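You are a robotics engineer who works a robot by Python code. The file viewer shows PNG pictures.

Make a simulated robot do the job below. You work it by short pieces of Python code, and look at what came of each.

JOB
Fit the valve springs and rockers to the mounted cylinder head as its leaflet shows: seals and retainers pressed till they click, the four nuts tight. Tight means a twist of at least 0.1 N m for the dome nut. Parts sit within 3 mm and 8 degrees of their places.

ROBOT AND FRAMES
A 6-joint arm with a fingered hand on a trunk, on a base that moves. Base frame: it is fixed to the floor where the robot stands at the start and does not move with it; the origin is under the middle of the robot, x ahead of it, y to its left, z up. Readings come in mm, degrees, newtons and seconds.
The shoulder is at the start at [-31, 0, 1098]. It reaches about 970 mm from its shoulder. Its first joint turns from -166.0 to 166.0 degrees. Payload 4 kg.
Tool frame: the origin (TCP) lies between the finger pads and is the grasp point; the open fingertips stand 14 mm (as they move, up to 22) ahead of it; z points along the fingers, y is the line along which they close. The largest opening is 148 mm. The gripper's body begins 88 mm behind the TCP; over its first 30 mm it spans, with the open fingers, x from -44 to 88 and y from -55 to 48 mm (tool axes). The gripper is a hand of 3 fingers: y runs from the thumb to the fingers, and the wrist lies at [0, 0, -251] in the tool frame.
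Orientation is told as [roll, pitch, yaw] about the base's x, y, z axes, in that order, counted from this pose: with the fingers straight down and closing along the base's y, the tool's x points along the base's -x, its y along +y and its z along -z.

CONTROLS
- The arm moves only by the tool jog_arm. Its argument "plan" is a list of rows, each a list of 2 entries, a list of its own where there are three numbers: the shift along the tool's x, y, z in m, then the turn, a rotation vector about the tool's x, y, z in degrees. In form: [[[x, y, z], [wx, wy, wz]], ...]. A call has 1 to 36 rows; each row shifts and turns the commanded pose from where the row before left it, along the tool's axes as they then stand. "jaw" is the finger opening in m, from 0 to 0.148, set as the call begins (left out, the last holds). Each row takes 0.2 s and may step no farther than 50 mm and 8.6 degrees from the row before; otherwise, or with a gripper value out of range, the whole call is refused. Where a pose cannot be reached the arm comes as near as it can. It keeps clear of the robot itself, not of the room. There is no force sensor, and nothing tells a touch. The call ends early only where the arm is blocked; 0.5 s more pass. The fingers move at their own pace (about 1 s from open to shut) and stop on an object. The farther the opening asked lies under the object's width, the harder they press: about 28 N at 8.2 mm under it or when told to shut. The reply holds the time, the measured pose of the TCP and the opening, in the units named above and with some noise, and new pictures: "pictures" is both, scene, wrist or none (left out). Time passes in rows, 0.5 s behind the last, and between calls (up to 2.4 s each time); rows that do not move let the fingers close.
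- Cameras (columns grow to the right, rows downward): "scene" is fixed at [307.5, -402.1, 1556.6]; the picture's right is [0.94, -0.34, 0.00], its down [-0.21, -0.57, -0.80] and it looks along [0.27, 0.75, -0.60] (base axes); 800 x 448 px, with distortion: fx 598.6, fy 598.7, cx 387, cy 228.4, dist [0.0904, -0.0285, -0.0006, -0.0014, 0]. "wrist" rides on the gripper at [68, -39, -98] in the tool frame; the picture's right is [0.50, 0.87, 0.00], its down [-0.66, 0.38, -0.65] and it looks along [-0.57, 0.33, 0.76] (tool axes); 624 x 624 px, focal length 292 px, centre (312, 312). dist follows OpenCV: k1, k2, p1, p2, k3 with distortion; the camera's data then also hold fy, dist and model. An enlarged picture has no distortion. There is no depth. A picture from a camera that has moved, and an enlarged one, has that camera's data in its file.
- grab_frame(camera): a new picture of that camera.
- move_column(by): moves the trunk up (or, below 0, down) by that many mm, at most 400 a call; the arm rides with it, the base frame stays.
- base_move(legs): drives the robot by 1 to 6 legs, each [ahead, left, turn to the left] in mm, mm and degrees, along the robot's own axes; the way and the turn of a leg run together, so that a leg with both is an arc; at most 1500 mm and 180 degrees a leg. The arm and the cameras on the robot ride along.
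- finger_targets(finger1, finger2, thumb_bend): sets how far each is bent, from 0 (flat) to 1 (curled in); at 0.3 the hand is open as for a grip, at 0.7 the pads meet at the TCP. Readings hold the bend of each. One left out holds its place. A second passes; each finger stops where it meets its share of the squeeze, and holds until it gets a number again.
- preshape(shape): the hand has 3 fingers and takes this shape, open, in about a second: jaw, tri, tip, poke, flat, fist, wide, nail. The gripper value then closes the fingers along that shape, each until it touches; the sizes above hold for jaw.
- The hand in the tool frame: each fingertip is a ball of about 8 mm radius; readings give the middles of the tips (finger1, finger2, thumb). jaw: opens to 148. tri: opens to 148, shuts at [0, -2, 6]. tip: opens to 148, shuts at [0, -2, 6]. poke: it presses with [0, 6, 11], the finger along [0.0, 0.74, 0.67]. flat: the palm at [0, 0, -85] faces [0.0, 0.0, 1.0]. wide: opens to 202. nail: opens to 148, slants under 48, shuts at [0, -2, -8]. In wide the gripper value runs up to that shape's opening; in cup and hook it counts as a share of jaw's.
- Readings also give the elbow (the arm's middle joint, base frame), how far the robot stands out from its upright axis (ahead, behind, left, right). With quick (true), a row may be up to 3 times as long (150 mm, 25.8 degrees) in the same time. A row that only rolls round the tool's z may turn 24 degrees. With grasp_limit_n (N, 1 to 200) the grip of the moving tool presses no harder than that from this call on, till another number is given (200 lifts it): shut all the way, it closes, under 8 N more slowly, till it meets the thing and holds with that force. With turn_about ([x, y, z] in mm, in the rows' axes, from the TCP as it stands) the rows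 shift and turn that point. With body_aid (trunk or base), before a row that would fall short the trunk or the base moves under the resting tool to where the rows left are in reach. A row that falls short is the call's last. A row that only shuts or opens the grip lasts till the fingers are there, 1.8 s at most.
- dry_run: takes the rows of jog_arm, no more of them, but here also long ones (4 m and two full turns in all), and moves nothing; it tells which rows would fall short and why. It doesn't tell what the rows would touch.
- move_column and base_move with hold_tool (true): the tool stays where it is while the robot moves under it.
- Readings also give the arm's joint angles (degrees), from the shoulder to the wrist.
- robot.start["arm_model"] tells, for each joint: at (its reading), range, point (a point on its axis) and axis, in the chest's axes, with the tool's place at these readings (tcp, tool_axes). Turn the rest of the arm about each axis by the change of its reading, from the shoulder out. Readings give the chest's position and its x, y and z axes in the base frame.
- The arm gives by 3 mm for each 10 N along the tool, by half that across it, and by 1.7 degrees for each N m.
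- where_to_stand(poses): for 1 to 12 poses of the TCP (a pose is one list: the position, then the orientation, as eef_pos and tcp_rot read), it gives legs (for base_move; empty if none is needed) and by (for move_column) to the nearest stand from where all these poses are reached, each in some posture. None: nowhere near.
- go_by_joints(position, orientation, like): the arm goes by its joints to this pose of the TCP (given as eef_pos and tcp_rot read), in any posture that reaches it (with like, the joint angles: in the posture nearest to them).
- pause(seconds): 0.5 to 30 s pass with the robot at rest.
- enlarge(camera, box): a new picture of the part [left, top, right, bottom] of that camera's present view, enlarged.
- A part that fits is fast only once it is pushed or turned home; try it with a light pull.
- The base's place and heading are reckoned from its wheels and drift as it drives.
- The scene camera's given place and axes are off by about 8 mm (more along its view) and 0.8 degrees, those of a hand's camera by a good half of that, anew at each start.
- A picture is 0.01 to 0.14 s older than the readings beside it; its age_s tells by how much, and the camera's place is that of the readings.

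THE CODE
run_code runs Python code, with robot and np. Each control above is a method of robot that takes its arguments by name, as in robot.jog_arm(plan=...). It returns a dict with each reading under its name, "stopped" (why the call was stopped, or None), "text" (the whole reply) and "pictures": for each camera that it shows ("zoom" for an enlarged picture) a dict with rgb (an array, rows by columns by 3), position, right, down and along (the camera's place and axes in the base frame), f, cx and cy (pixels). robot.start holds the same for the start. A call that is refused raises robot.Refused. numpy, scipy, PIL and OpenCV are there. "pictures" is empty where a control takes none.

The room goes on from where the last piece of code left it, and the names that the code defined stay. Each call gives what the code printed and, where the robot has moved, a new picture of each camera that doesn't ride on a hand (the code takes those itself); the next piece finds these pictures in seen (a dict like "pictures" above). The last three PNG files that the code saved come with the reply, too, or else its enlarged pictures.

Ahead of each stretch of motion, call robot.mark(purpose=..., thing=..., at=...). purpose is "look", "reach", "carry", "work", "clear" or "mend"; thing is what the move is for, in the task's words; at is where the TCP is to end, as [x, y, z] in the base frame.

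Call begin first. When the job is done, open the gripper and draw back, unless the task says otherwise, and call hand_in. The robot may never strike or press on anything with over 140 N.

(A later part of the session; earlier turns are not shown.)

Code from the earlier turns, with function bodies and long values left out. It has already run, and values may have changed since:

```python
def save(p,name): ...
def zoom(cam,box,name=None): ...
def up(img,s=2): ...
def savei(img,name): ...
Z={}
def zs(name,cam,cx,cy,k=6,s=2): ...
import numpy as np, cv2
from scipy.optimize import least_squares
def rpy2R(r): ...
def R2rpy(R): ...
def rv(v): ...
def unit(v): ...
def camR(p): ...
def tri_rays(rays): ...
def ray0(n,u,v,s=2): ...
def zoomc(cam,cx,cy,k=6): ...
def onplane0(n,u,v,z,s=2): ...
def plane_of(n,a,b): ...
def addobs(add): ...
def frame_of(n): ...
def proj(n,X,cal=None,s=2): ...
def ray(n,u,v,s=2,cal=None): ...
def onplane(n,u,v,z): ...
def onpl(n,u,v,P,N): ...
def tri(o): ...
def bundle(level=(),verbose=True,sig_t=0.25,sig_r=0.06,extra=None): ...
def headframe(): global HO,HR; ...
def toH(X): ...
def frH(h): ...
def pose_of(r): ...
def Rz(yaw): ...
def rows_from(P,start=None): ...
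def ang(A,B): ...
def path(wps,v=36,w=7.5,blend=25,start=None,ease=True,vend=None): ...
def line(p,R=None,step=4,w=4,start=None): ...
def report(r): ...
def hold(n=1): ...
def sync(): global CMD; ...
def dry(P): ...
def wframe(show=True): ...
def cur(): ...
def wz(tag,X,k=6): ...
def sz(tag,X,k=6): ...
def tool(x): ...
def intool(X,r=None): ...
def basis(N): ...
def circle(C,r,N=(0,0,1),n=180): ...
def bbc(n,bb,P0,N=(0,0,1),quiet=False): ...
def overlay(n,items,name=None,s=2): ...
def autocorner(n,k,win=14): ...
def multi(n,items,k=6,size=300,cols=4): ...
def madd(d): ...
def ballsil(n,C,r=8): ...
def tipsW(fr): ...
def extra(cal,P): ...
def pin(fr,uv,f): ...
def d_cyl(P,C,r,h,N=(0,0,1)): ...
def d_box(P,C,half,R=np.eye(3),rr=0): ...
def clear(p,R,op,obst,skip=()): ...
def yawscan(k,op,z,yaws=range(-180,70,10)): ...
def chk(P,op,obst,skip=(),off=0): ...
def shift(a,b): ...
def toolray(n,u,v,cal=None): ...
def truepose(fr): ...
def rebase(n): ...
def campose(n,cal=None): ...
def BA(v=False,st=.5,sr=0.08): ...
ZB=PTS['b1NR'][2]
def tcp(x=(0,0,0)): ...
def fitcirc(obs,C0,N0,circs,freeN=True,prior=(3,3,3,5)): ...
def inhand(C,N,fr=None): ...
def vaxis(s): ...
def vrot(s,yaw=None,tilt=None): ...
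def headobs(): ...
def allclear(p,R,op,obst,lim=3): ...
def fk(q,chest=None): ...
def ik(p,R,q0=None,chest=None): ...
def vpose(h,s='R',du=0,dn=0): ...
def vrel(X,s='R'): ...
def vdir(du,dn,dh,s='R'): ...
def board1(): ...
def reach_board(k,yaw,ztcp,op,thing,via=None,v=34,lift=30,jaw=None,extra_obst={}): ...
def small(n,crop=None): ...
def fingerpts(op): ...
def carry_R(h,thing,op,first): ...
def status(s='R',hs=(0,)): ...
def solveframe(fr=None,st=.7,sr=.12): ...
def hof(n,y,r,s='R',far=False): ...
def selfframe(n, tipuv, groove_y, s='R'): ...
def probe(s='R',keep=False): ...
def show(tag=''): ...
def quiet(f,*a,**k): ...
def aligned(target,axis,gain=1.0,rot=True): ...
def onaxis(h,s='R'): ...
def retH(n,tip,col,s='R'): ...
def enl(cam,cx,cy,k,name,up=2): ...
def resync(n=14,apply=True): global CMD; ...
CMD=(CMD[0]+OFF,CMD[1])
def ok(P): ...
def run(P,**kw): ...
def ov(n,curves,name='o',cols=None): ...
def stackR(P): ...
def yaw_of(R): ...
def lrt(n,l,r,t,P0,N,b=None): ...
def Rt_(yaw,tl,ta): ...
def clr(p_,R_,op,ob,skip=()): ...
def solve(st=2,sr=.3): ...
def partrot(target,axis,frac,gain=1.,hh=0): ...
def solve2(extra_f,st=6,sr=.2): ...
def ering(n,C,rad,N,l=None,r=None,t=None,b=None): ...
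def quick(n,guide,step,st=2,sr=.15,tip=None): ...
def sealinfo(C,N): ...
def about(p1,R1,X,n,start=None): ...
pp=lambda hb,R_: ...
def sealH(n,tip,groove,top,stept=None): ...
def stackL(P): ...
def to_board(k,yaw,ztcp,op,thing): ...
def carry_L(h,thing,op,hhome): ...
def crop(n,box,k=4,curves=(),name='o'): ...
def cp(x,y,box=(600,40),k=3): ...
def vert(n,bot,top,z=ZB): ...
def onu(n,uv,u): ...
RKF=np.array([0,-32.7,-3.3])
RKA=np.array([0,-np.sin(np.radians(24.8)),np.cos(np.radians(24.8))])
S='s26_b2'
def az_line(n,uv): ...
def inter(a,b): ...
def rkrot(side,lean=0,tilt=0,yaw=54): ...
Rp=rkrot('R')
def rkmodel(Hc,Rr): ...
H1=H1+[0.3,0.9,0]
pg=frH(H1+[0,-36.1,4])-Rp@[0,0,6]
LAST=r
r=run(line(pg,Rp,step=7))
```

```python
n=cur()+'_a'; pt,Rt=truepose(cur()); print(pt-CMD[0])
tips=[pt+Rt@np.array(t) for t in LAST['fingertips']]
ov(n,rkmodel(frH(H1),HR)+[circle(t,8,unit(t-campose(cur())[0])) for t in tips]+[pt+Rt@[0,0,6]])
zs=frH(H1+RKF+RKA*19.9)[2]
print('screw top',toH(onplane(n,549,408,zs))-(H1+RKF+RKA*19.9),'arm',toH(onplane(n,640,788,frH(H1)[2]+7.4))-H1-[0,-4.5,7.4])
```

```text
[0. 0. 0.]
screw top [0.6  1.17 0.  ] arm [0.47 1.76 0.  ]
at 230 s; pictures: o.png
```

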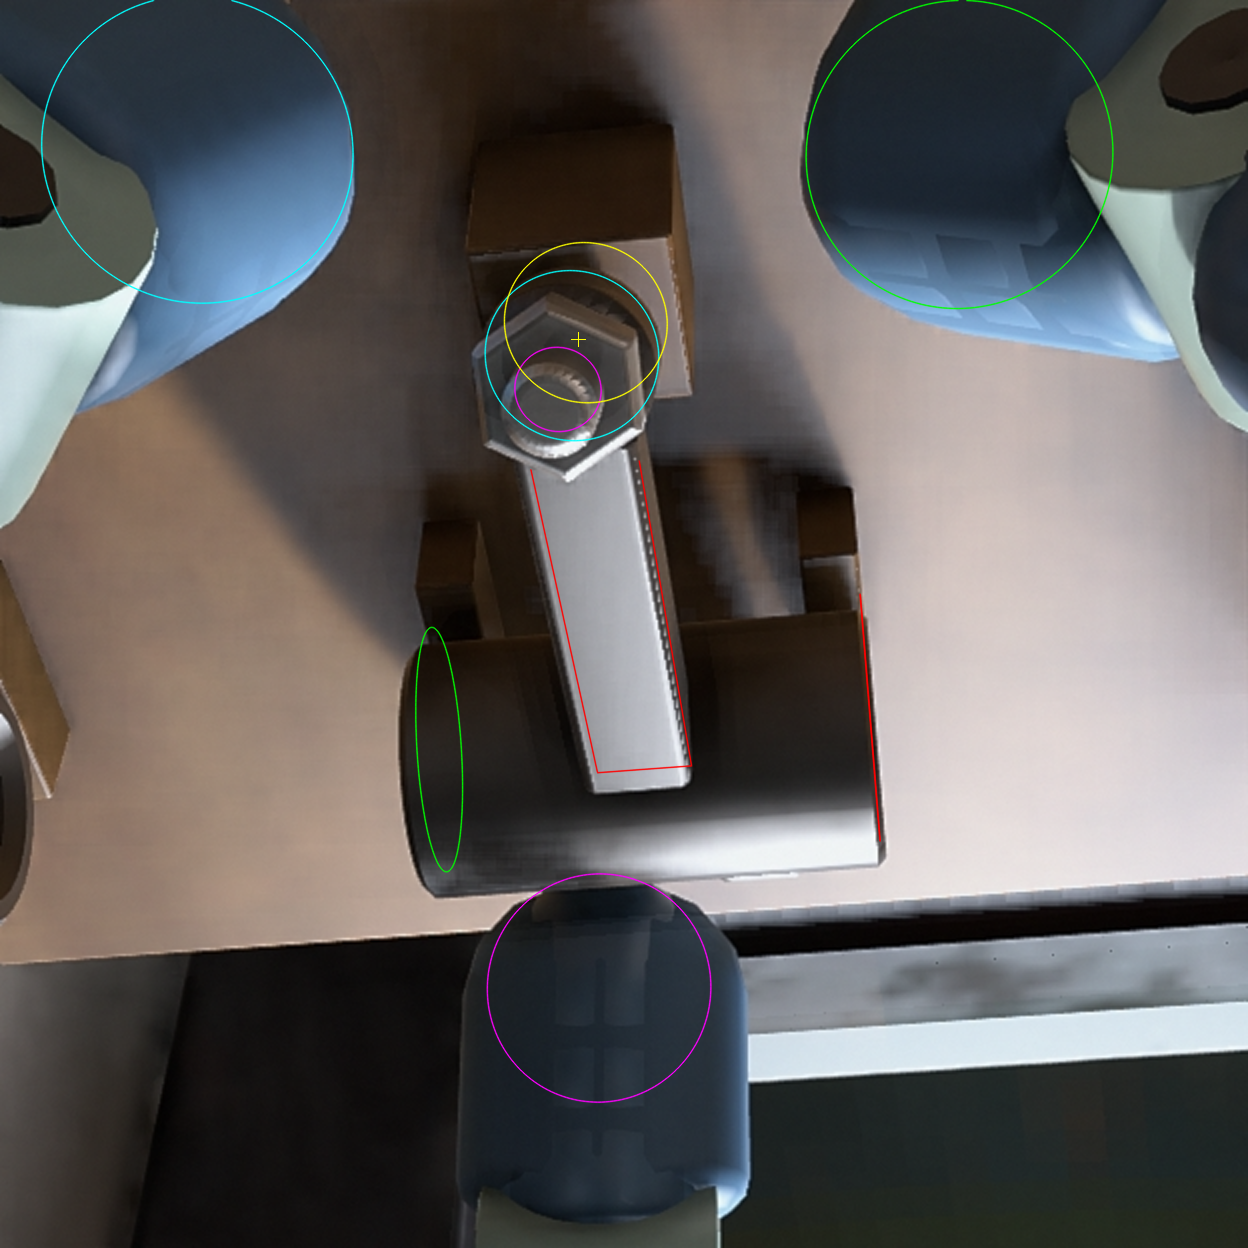

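```python
def ft(a,b,c=None):
    global LAST
    r=robot.finger_targets(finger1=a,finger2=b,thumb_bend=a if c is None else c); LAST=r
    print('t',r['time_s'],'bend',r['bend'],'r',[round(float(np.hypot(*t[:2])),1) for t in r['fingertips']],'z',[t[2] for t in r['fingertips']],r['eef_pos']); return r
ft(0.66,0.445); ft(0.71,0.495); wframe(False); wz('a',frH(H1+[0,-15,5]),4)
```

```text
t 230.8 bend [0.66, 0.44, 0.66] r [16.1, 56.4, 15.6] z [6.0, 6.4, 5.9] [637.8, 624.9, 843.6]
t 232.0 bend [0.66, 0.47, 0.7] r [14.7, 51.3, 5.4] z [7.9, 6.6, 4.3] [638.9, 624.0, 844.4]
frame w102
Traceback (most recent call last):
  File "code221", line 6, in <module>
    ft(0.66,0.445); ft(0.71,0.495); wframe(False); wz('a',frH(H1+[0,-15,5]),4)
                                                   ~~^^^^^^^^^^^^^^^^^^^^^^^^^
TypeError: 'numpy.float64' object is not callable
at 232 s; pictures: scene
```

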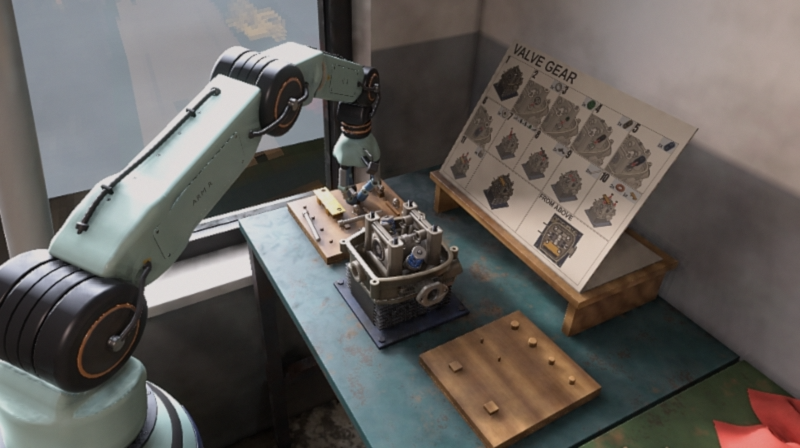

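```python
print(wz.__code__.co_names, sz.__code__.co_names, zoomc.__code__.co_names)
import glob,linecache
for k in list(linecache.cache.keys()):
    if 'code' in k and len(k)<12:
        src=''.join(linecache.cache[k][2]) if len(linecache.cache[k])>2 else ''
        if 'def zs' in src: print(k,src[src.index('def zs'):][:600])
import dis; dis.dis(wz)
```

```text
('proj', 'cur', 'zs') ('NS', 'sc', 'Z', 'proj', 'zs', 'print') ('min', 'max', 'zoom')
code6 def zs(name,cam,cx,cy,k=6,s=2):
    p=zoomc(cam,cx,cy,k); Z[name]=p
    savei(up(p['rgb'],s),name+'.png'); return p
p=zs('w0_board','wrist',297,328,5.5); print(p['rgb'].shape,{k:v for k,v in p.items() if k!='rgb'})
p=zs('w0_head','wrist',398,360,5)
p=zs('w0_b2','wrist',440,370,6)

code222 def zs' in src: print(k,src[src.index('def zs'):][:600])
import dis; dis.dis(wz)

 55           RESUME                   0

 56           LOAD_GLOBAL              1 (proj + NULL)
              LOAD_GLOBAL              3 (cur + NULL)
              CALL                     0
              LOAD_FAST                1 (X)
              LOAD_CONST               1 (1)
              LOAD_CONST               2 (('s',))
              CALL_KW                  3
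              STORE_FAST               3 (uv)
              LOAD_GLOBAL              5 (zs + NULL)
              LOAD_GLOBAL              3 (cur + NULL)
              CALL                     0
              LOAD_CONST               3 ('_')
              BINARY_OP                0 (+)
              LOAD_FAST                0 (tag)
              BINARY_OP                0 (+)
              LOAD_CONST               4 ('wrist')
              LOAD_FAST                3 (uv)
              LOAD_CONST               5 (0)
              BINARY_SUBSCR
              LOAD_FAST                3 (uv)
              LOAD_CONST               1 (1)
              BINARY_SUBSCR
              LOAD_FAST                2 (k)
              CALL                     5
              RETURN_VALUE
at 232 s; pictures: none, as the robot has not moved
```

```python
def zs(name,cam,cx,cy,k=6,s=2):
    p=zoomc(cam,cx,cy,k); Z[name]=p
    savei(up(p['rgb'],s),name+'.png'); return p
wz('a',frH(H1+[0,-15,5]),4); sz('r',frH(H1+[0,-15,10]),6); print(LAST['fingertips'])
```

```text
s29_r
[[12.3, 8.1, 7.9], [-43.8, 26.7, 6.6], [0.1, -5.4, 4.3]]
at 232 s; pictures: w102_a.png, s29_r.png
```

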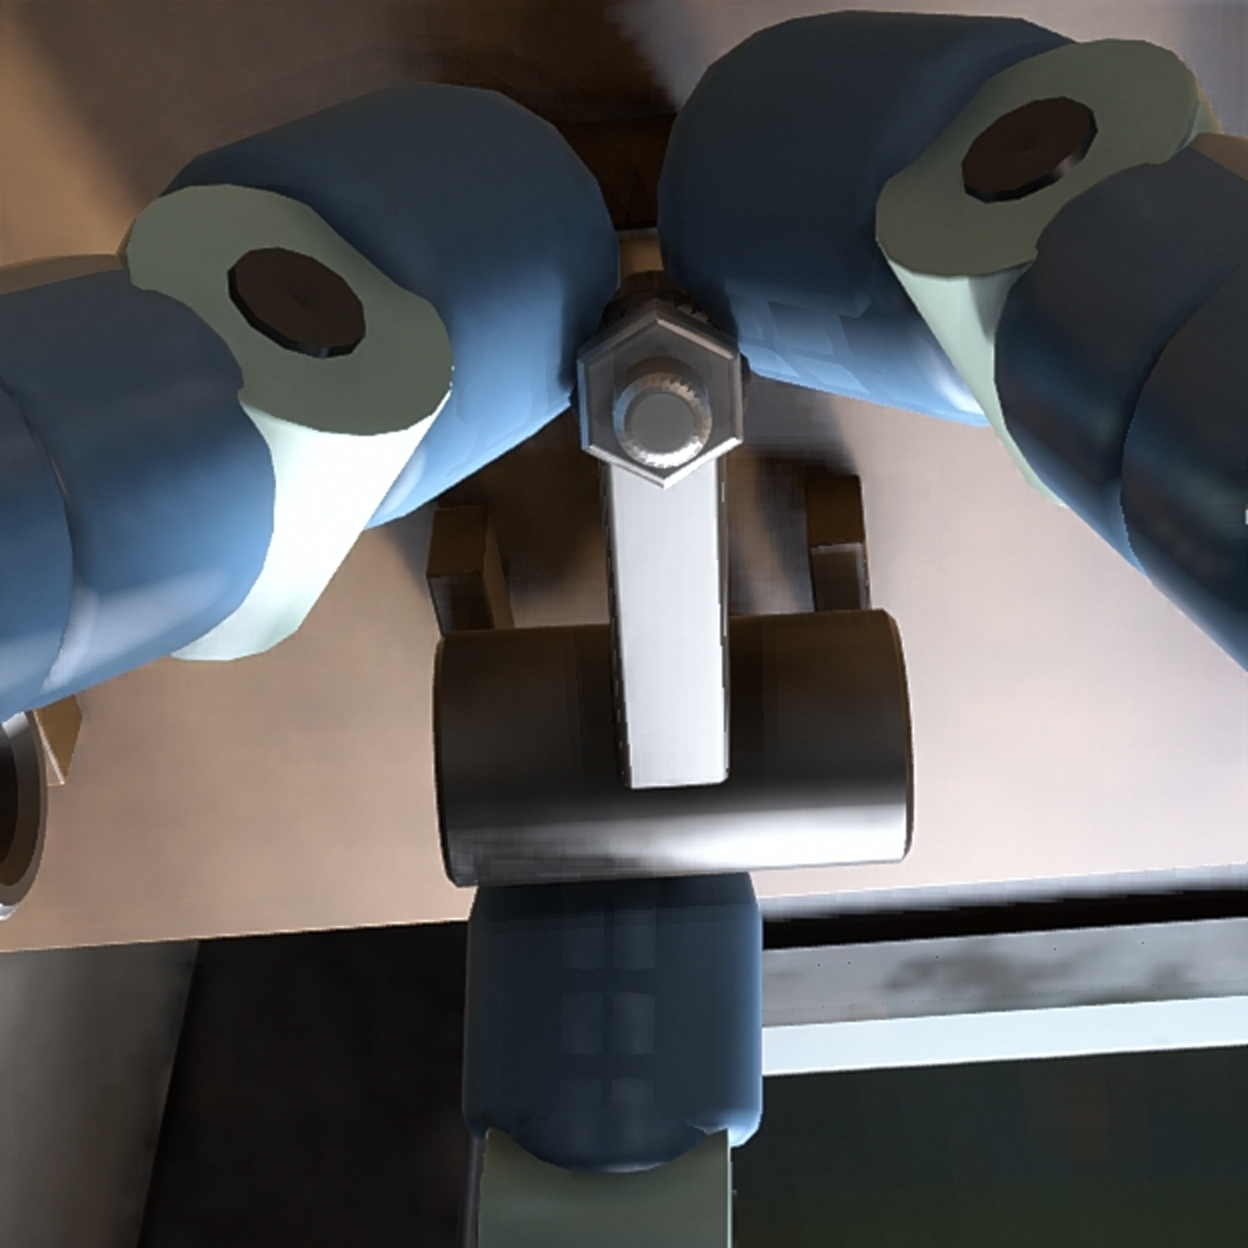

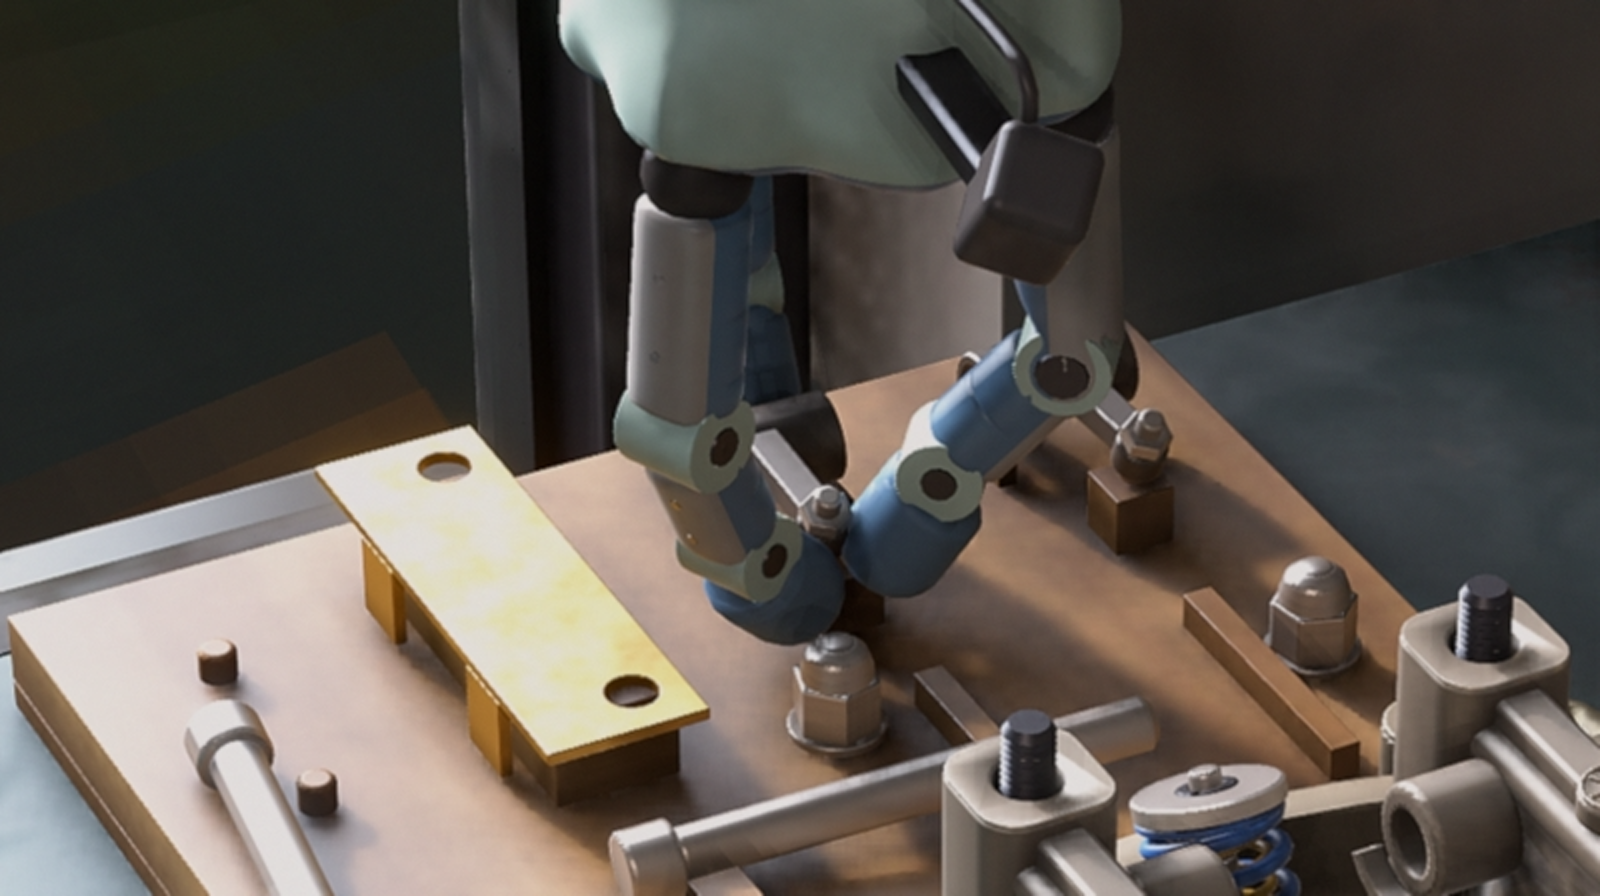

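```python
robot.mark(purpose='carry',thing='first rocker',at=frH([0,-59,-16]).round().tolist())
r=run(line(pg+[0,0,32],Rp,step=8)); print(r['fingertips']); wframe(False); wz('a',tcp([-14,8,8]),4); sz('r',tcp([-14,8,8]),6)
```

```text
t 233.2 pos [639.2 624.6 877.5] rot [-0.1, 0.1, 62.3] grip 0.0 | meas-cmd (tool) [ 1.31  0.63 -1.09] [0.1  0.1  0.13] stopped None
[[7.9, 3.2, 6.6], [-35.0, 20.3, 5.3], [0.1, -5.9, 3.9]]
frame w103
s30_r
at 233 s; pictures: scene, w103_a.png, s30_r.png
```

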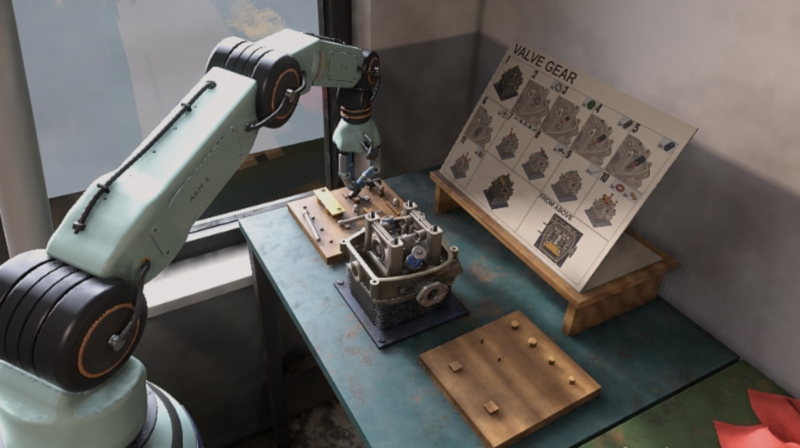

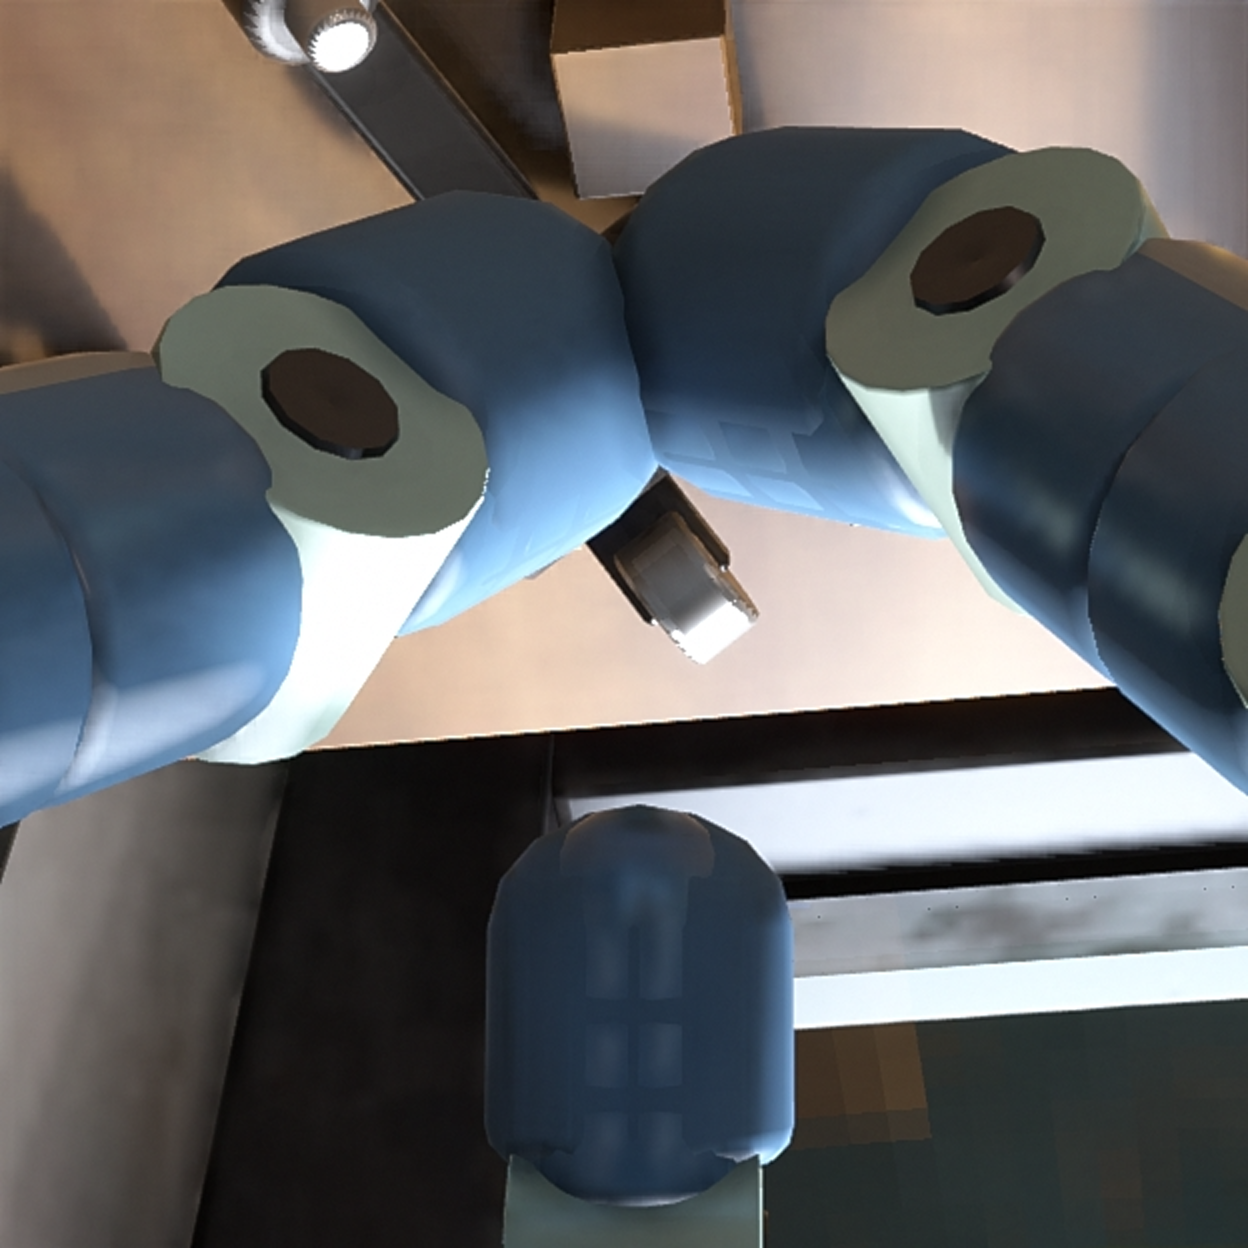

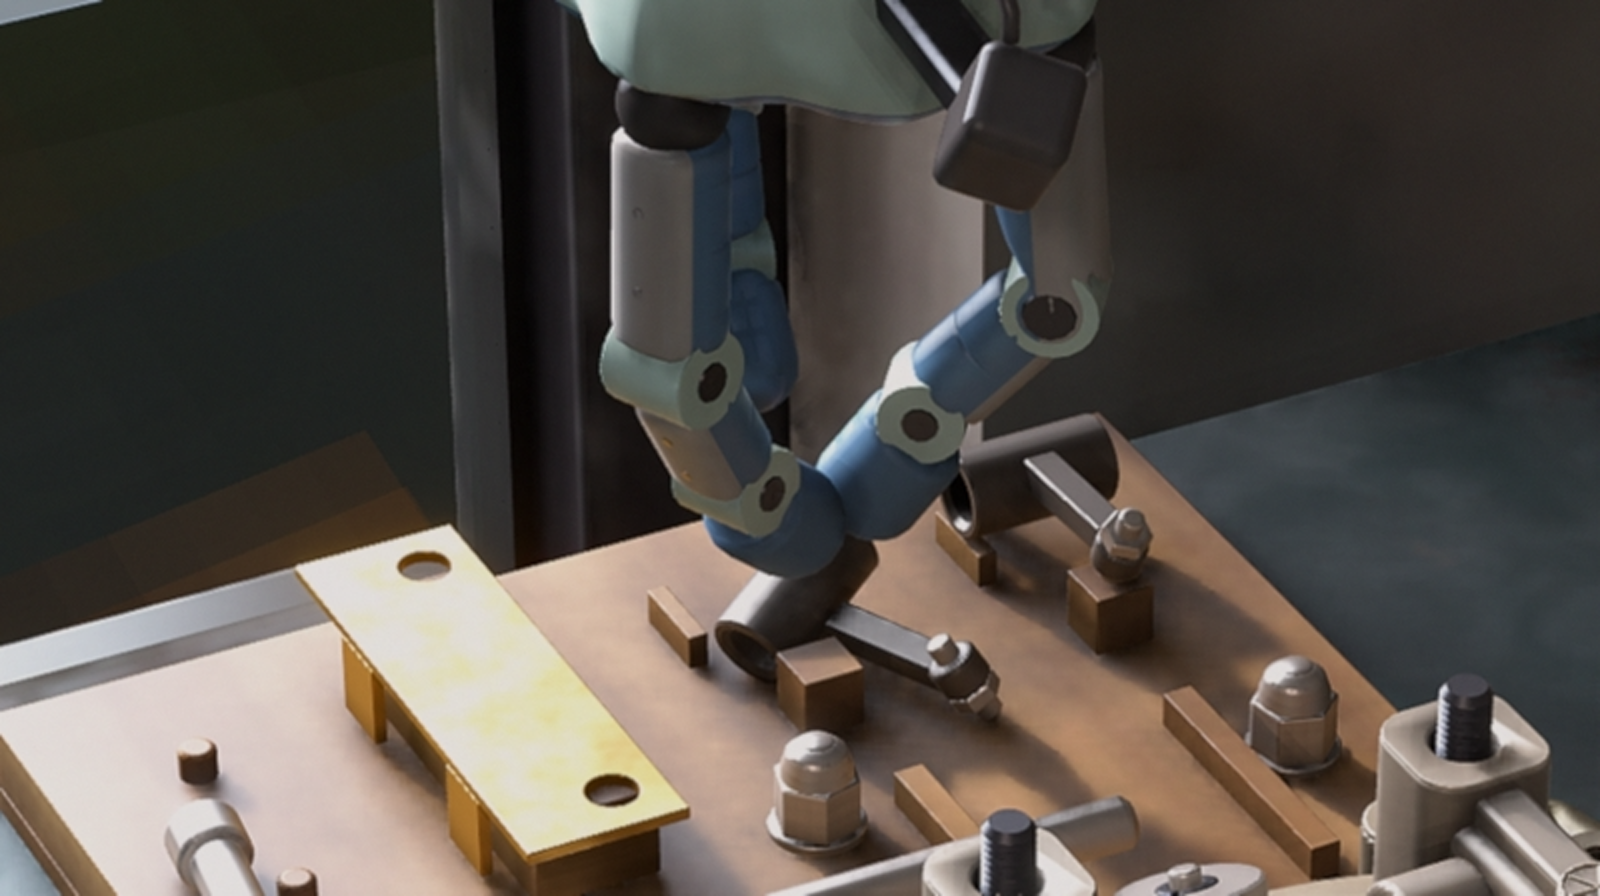

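```python
robot.mark(purpose='mend',thing='first rocker',at=[655,640,834])
ft(0.57,0.57,0.45); wframe(); wz('a',frH([70,305,-155]),3.3); sz('r',frH([70,305,-155]),6)
```

```text
t 234.4 bend [0.64, 0.56, 0.59] r [19.9, 34.5, 30.4] z [5.1, 6.5, 6.9] [639.2, 624.7, 877.1]
frame w104
s31_r
at 234 s; pictures: scene, w104.png, w104_a.png, s31_r.png
```

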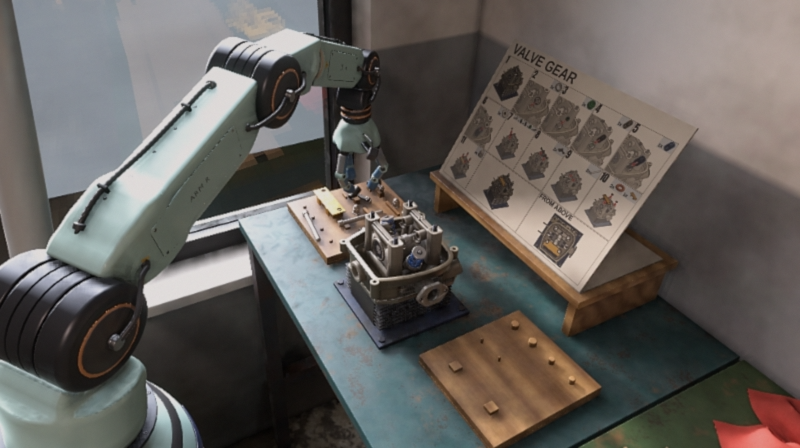

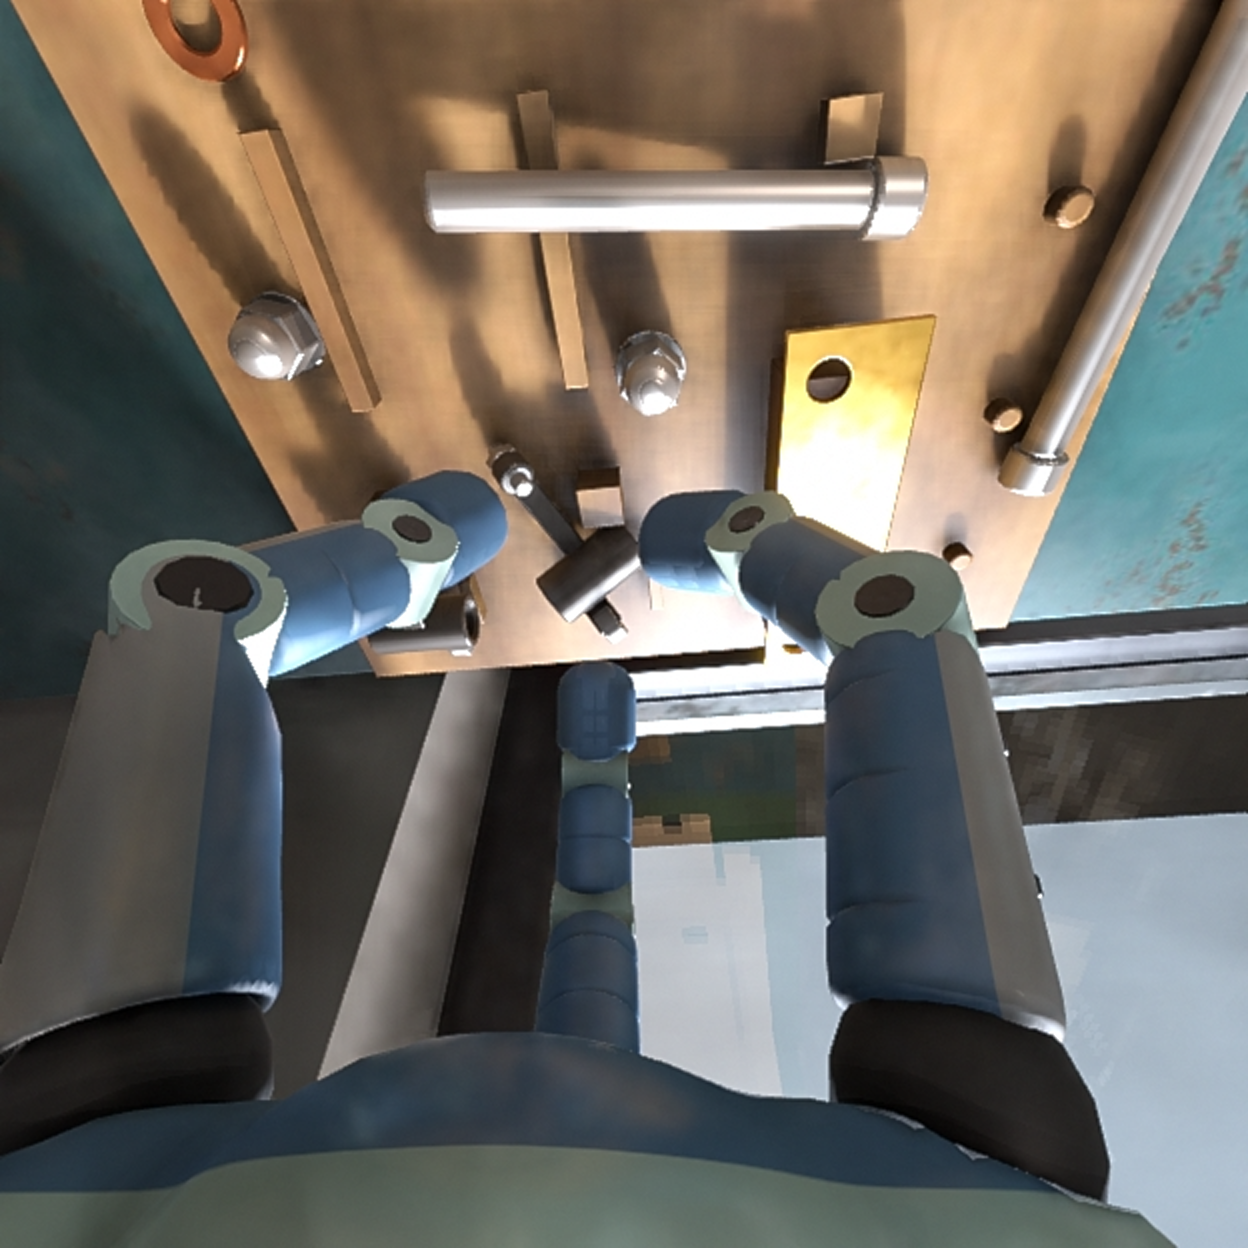

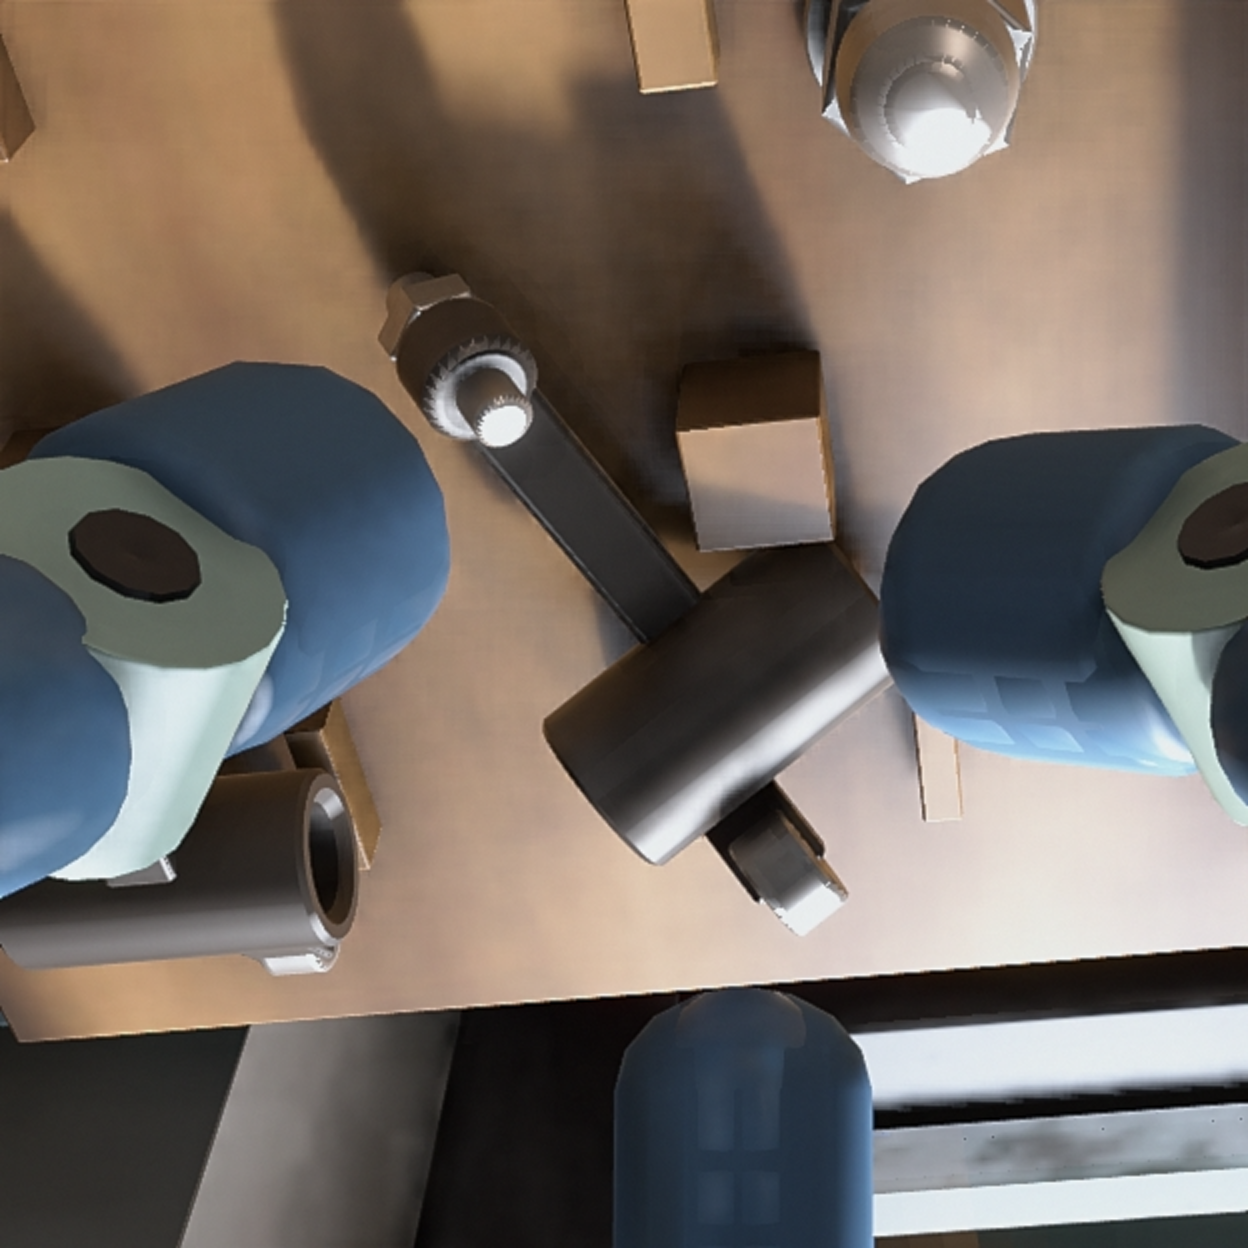

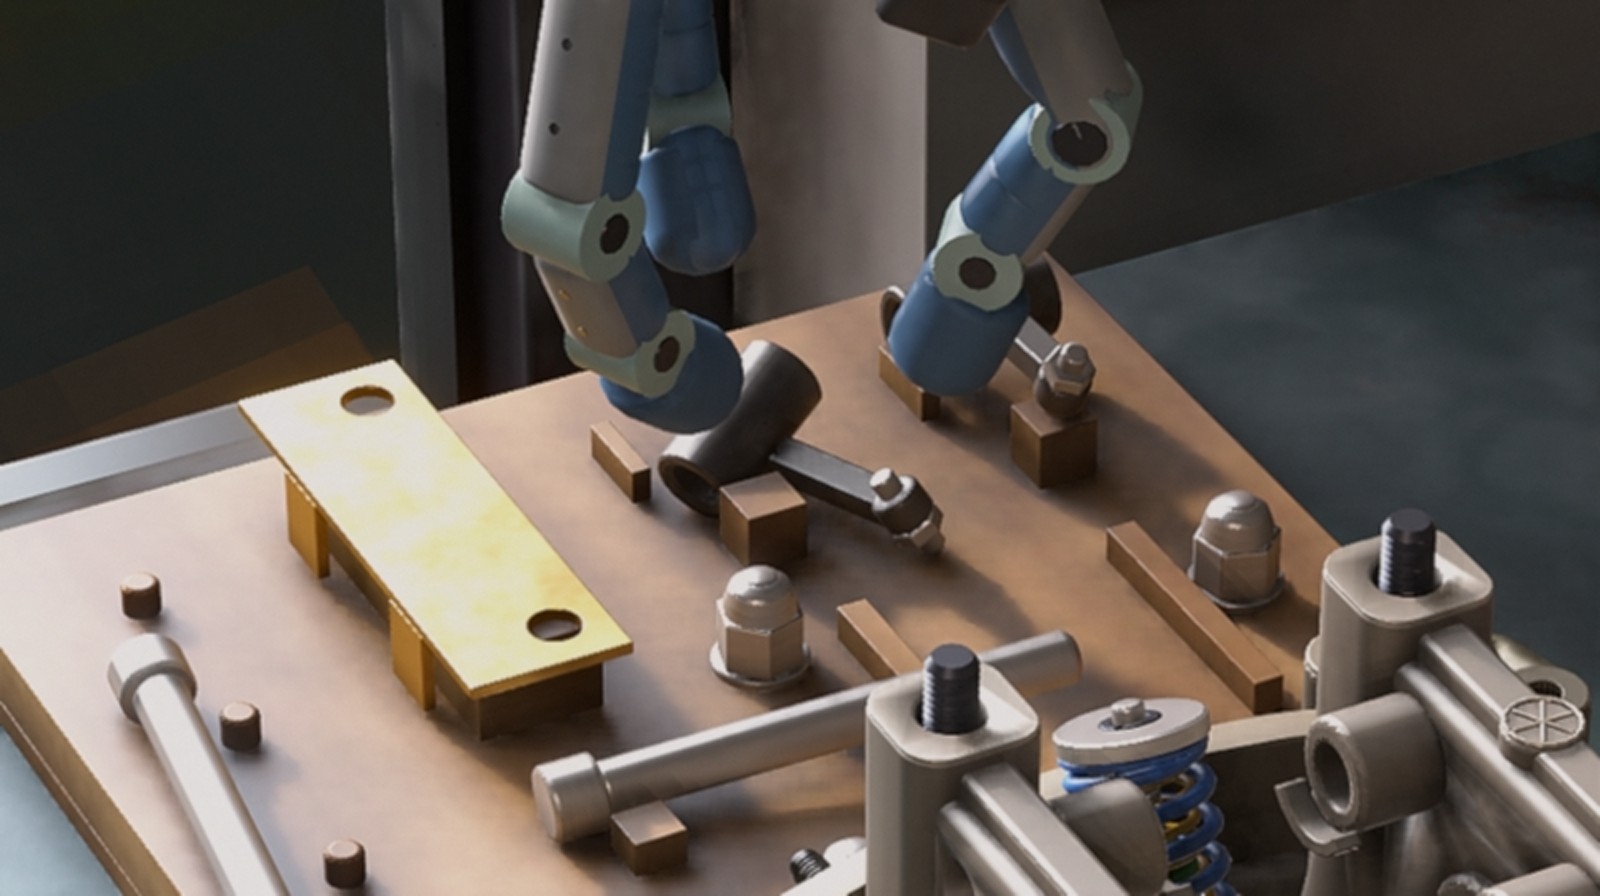

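```python
HL=15.0; HRAD=8.2
def rkres(Hc,Rr,obs):
    T=lambda P:Hc+np.asarray(P,float)@Rr.T; u=Rr[:,0]; r=[]
    for o in obs:
        n,kind,uv=o[:3]; uv=np.array(uv,float)
        if kind=='pt': r+=list(proj(n,T(o[3]))-uv)
        elif kind=='sil':   # tangent to a cylinder: (point, axis, radius), default the hub
            P0,ax,rad=(Hc,u,HRAD) if len(o)==3 else (T(o[3]),Rr@o[4],o[5])
            c,d=ray(n,*uv); m=unit(np.cross(d,ax)); dist=abs((P0-c)@m); sc_=np.linalg.norm(proj(n,P0+m)-proj(n,P0)); r.append((dist-rad)*sc_)
        elif kind=='circ':  # centre, axis, radius in the part's frame
            q=proj(n,circle(T(o[3]),o[5],Rr@o[4],361)); d=q-uv; j=(d**2).sum(1)[:-1].argmin(); t=unit(q[j+1]-q[j-1 if j else -2]); r.append(d[j,0]*t[1]-d[j,1]*t[0])
    return np.array(r)
def rkfit(Hc,Rr,obs,prior=(8,25),shift=None):
    """shift: pictures whose camera may be offset by a few mm against the others"""
    def f(x):
        H=Hc+x[:3]; R=rv(x[3:6])@Rr
        a=[o for o in obs if not(shift and o[0].startswith(shift))]; b=[o for o in obs if shift and o[0].startswith(shift)]
        return np.r_[rkres(H,R,a)/2.5,rkres(H+x[6:9],R,b)/1.5,x[:3]/prior[0],x[3:6]/prior[1],x[6:9]/.7]
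    s=least_squares(f,np.zeros(9),x_scale=1,diff_step=None); sd=np.sqrt(np.diag(np.linalg.inv(s.jac.T@s.jac)))
    print('res',s.fun[:-9].round(1),'sd',sd[:6].round(2),'shift',s.x[6:].round(1)); return Hc+s.x[:3],rv(s.x[3:6])@Rr
def rkmodel(Hc,Rr):
    T=lambda P:Hc+np.asarray(P,float)@Rr.T; u=Rr[:,0]; a=Rr@RKA; F=T(RKF)
    return [circle(Hc-u*(HL-.6),HRAD,u),circle(Hc+u*(HL-.6),HRAD,u),circle(F+a*19.9,2.2,a),circle(F,2.2,a),circle(F+a*12.2,4.7,a),circle(F+a*3.5,4.7,a),T([[-3,-32,10],[-3,-4.5,7.4],[3,-4.5,7.4],[3,-32,10]]),T([[-8,17.3,-13.3],[-8,19.4,-5.8],[-2,19.4,-5.8],[-2,17.3,-13.3]])]
W_='w104_a'; S_='s31_r'; EX=np.array([1.,0,0])
obs=[(W_,'pt',(501,424),RKF),(S_,'pt',(883,477),RKF),
 (W_,'sil',(560,710)),(W_,'sil',(740,565)),(W_,'sil',(690,843)),(W_,'sil',(880,693)),
 (S_,'sil',(810,412)),(S_,'sil',(745,352)),(S_,'sil',(740,478)),
 (W_,'circ',(545,735),[-14.6,0,0],EX,8.1),(W_,'circ',(590,812),[-14.6,0,0],EX,8.1),(W_,'circ',(640,860),[-14.6,0,0],EX,8.1),(W_,'circ',(858,572),[14.6,0,0],EX,8.1),
 (S_,'circ',(658,466),[14.8,0,0],EX,8),(S_,'circ',(680,503),[14.8,0,0],EX,8),(S_,'circ',(800,358),[-14.6,0,0],EX,8.1),
 (W_,'sil',(398,372),RKF+RKA*11,RKA,4.7),(W_,'sil',(520,335),RKF+RKA*5,RKA,4.7)]
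Hc0=frH([62,315,-152]); Rr0=HR@rv([0,0,40])@rv([0,180,0])
Hk,Rk=rkfit(Hc0,Rr0,obs,shift='s'); print(toH(Hk),(HR.T@Rk).round(2))
for nm,X in [('end+',[15,0,0]),('end-',[-15,0,0]),('foot',RKF),('screw',RKF+RKA*19.9),('boss',RKF+RKA*8)]: print(nm,toH(Hk+Rk@X).round(1),'above board %.1f'%((Hk+Rk@X)[2]-ZB))
ov(W_,rkmodel(Hk,Rk)); crop(S_,(600,300,1000,600),4,rkmodel(Hk,Rk),'o2')
```

```text
res [-2.3 -0.6 -1.3  2.2  1.6 -2.6  1.1  1.3  0.9  1.4  2.2  1.7 -1.4 -0.9  1.  -1.4 -5.  -1.2  3.1  1.1] sd [0.12 0.51 0.69 0.64 0.92 0.33] shift [-1.  -0.3 -0.7]
[  60.55  309.37 -148.86] [[-0.86 -0.47  0.2 ]
 [-0.45  0.88  0.15]
 [-0.25  0.04 -0.97]]
end+ [  47.7  302.6 -152.6] above board 11.1
end- [  73.4  316.1 -145.1] above board 18.6
foot [  75.3  280.1 -146.9] above board 16.8
screw [  82.9  275.4 -164.6] above board -0.9
boss [  78.4  278.2 -154. ] above board 9.7
at 234 s; pictures: o.png, o2.png
```

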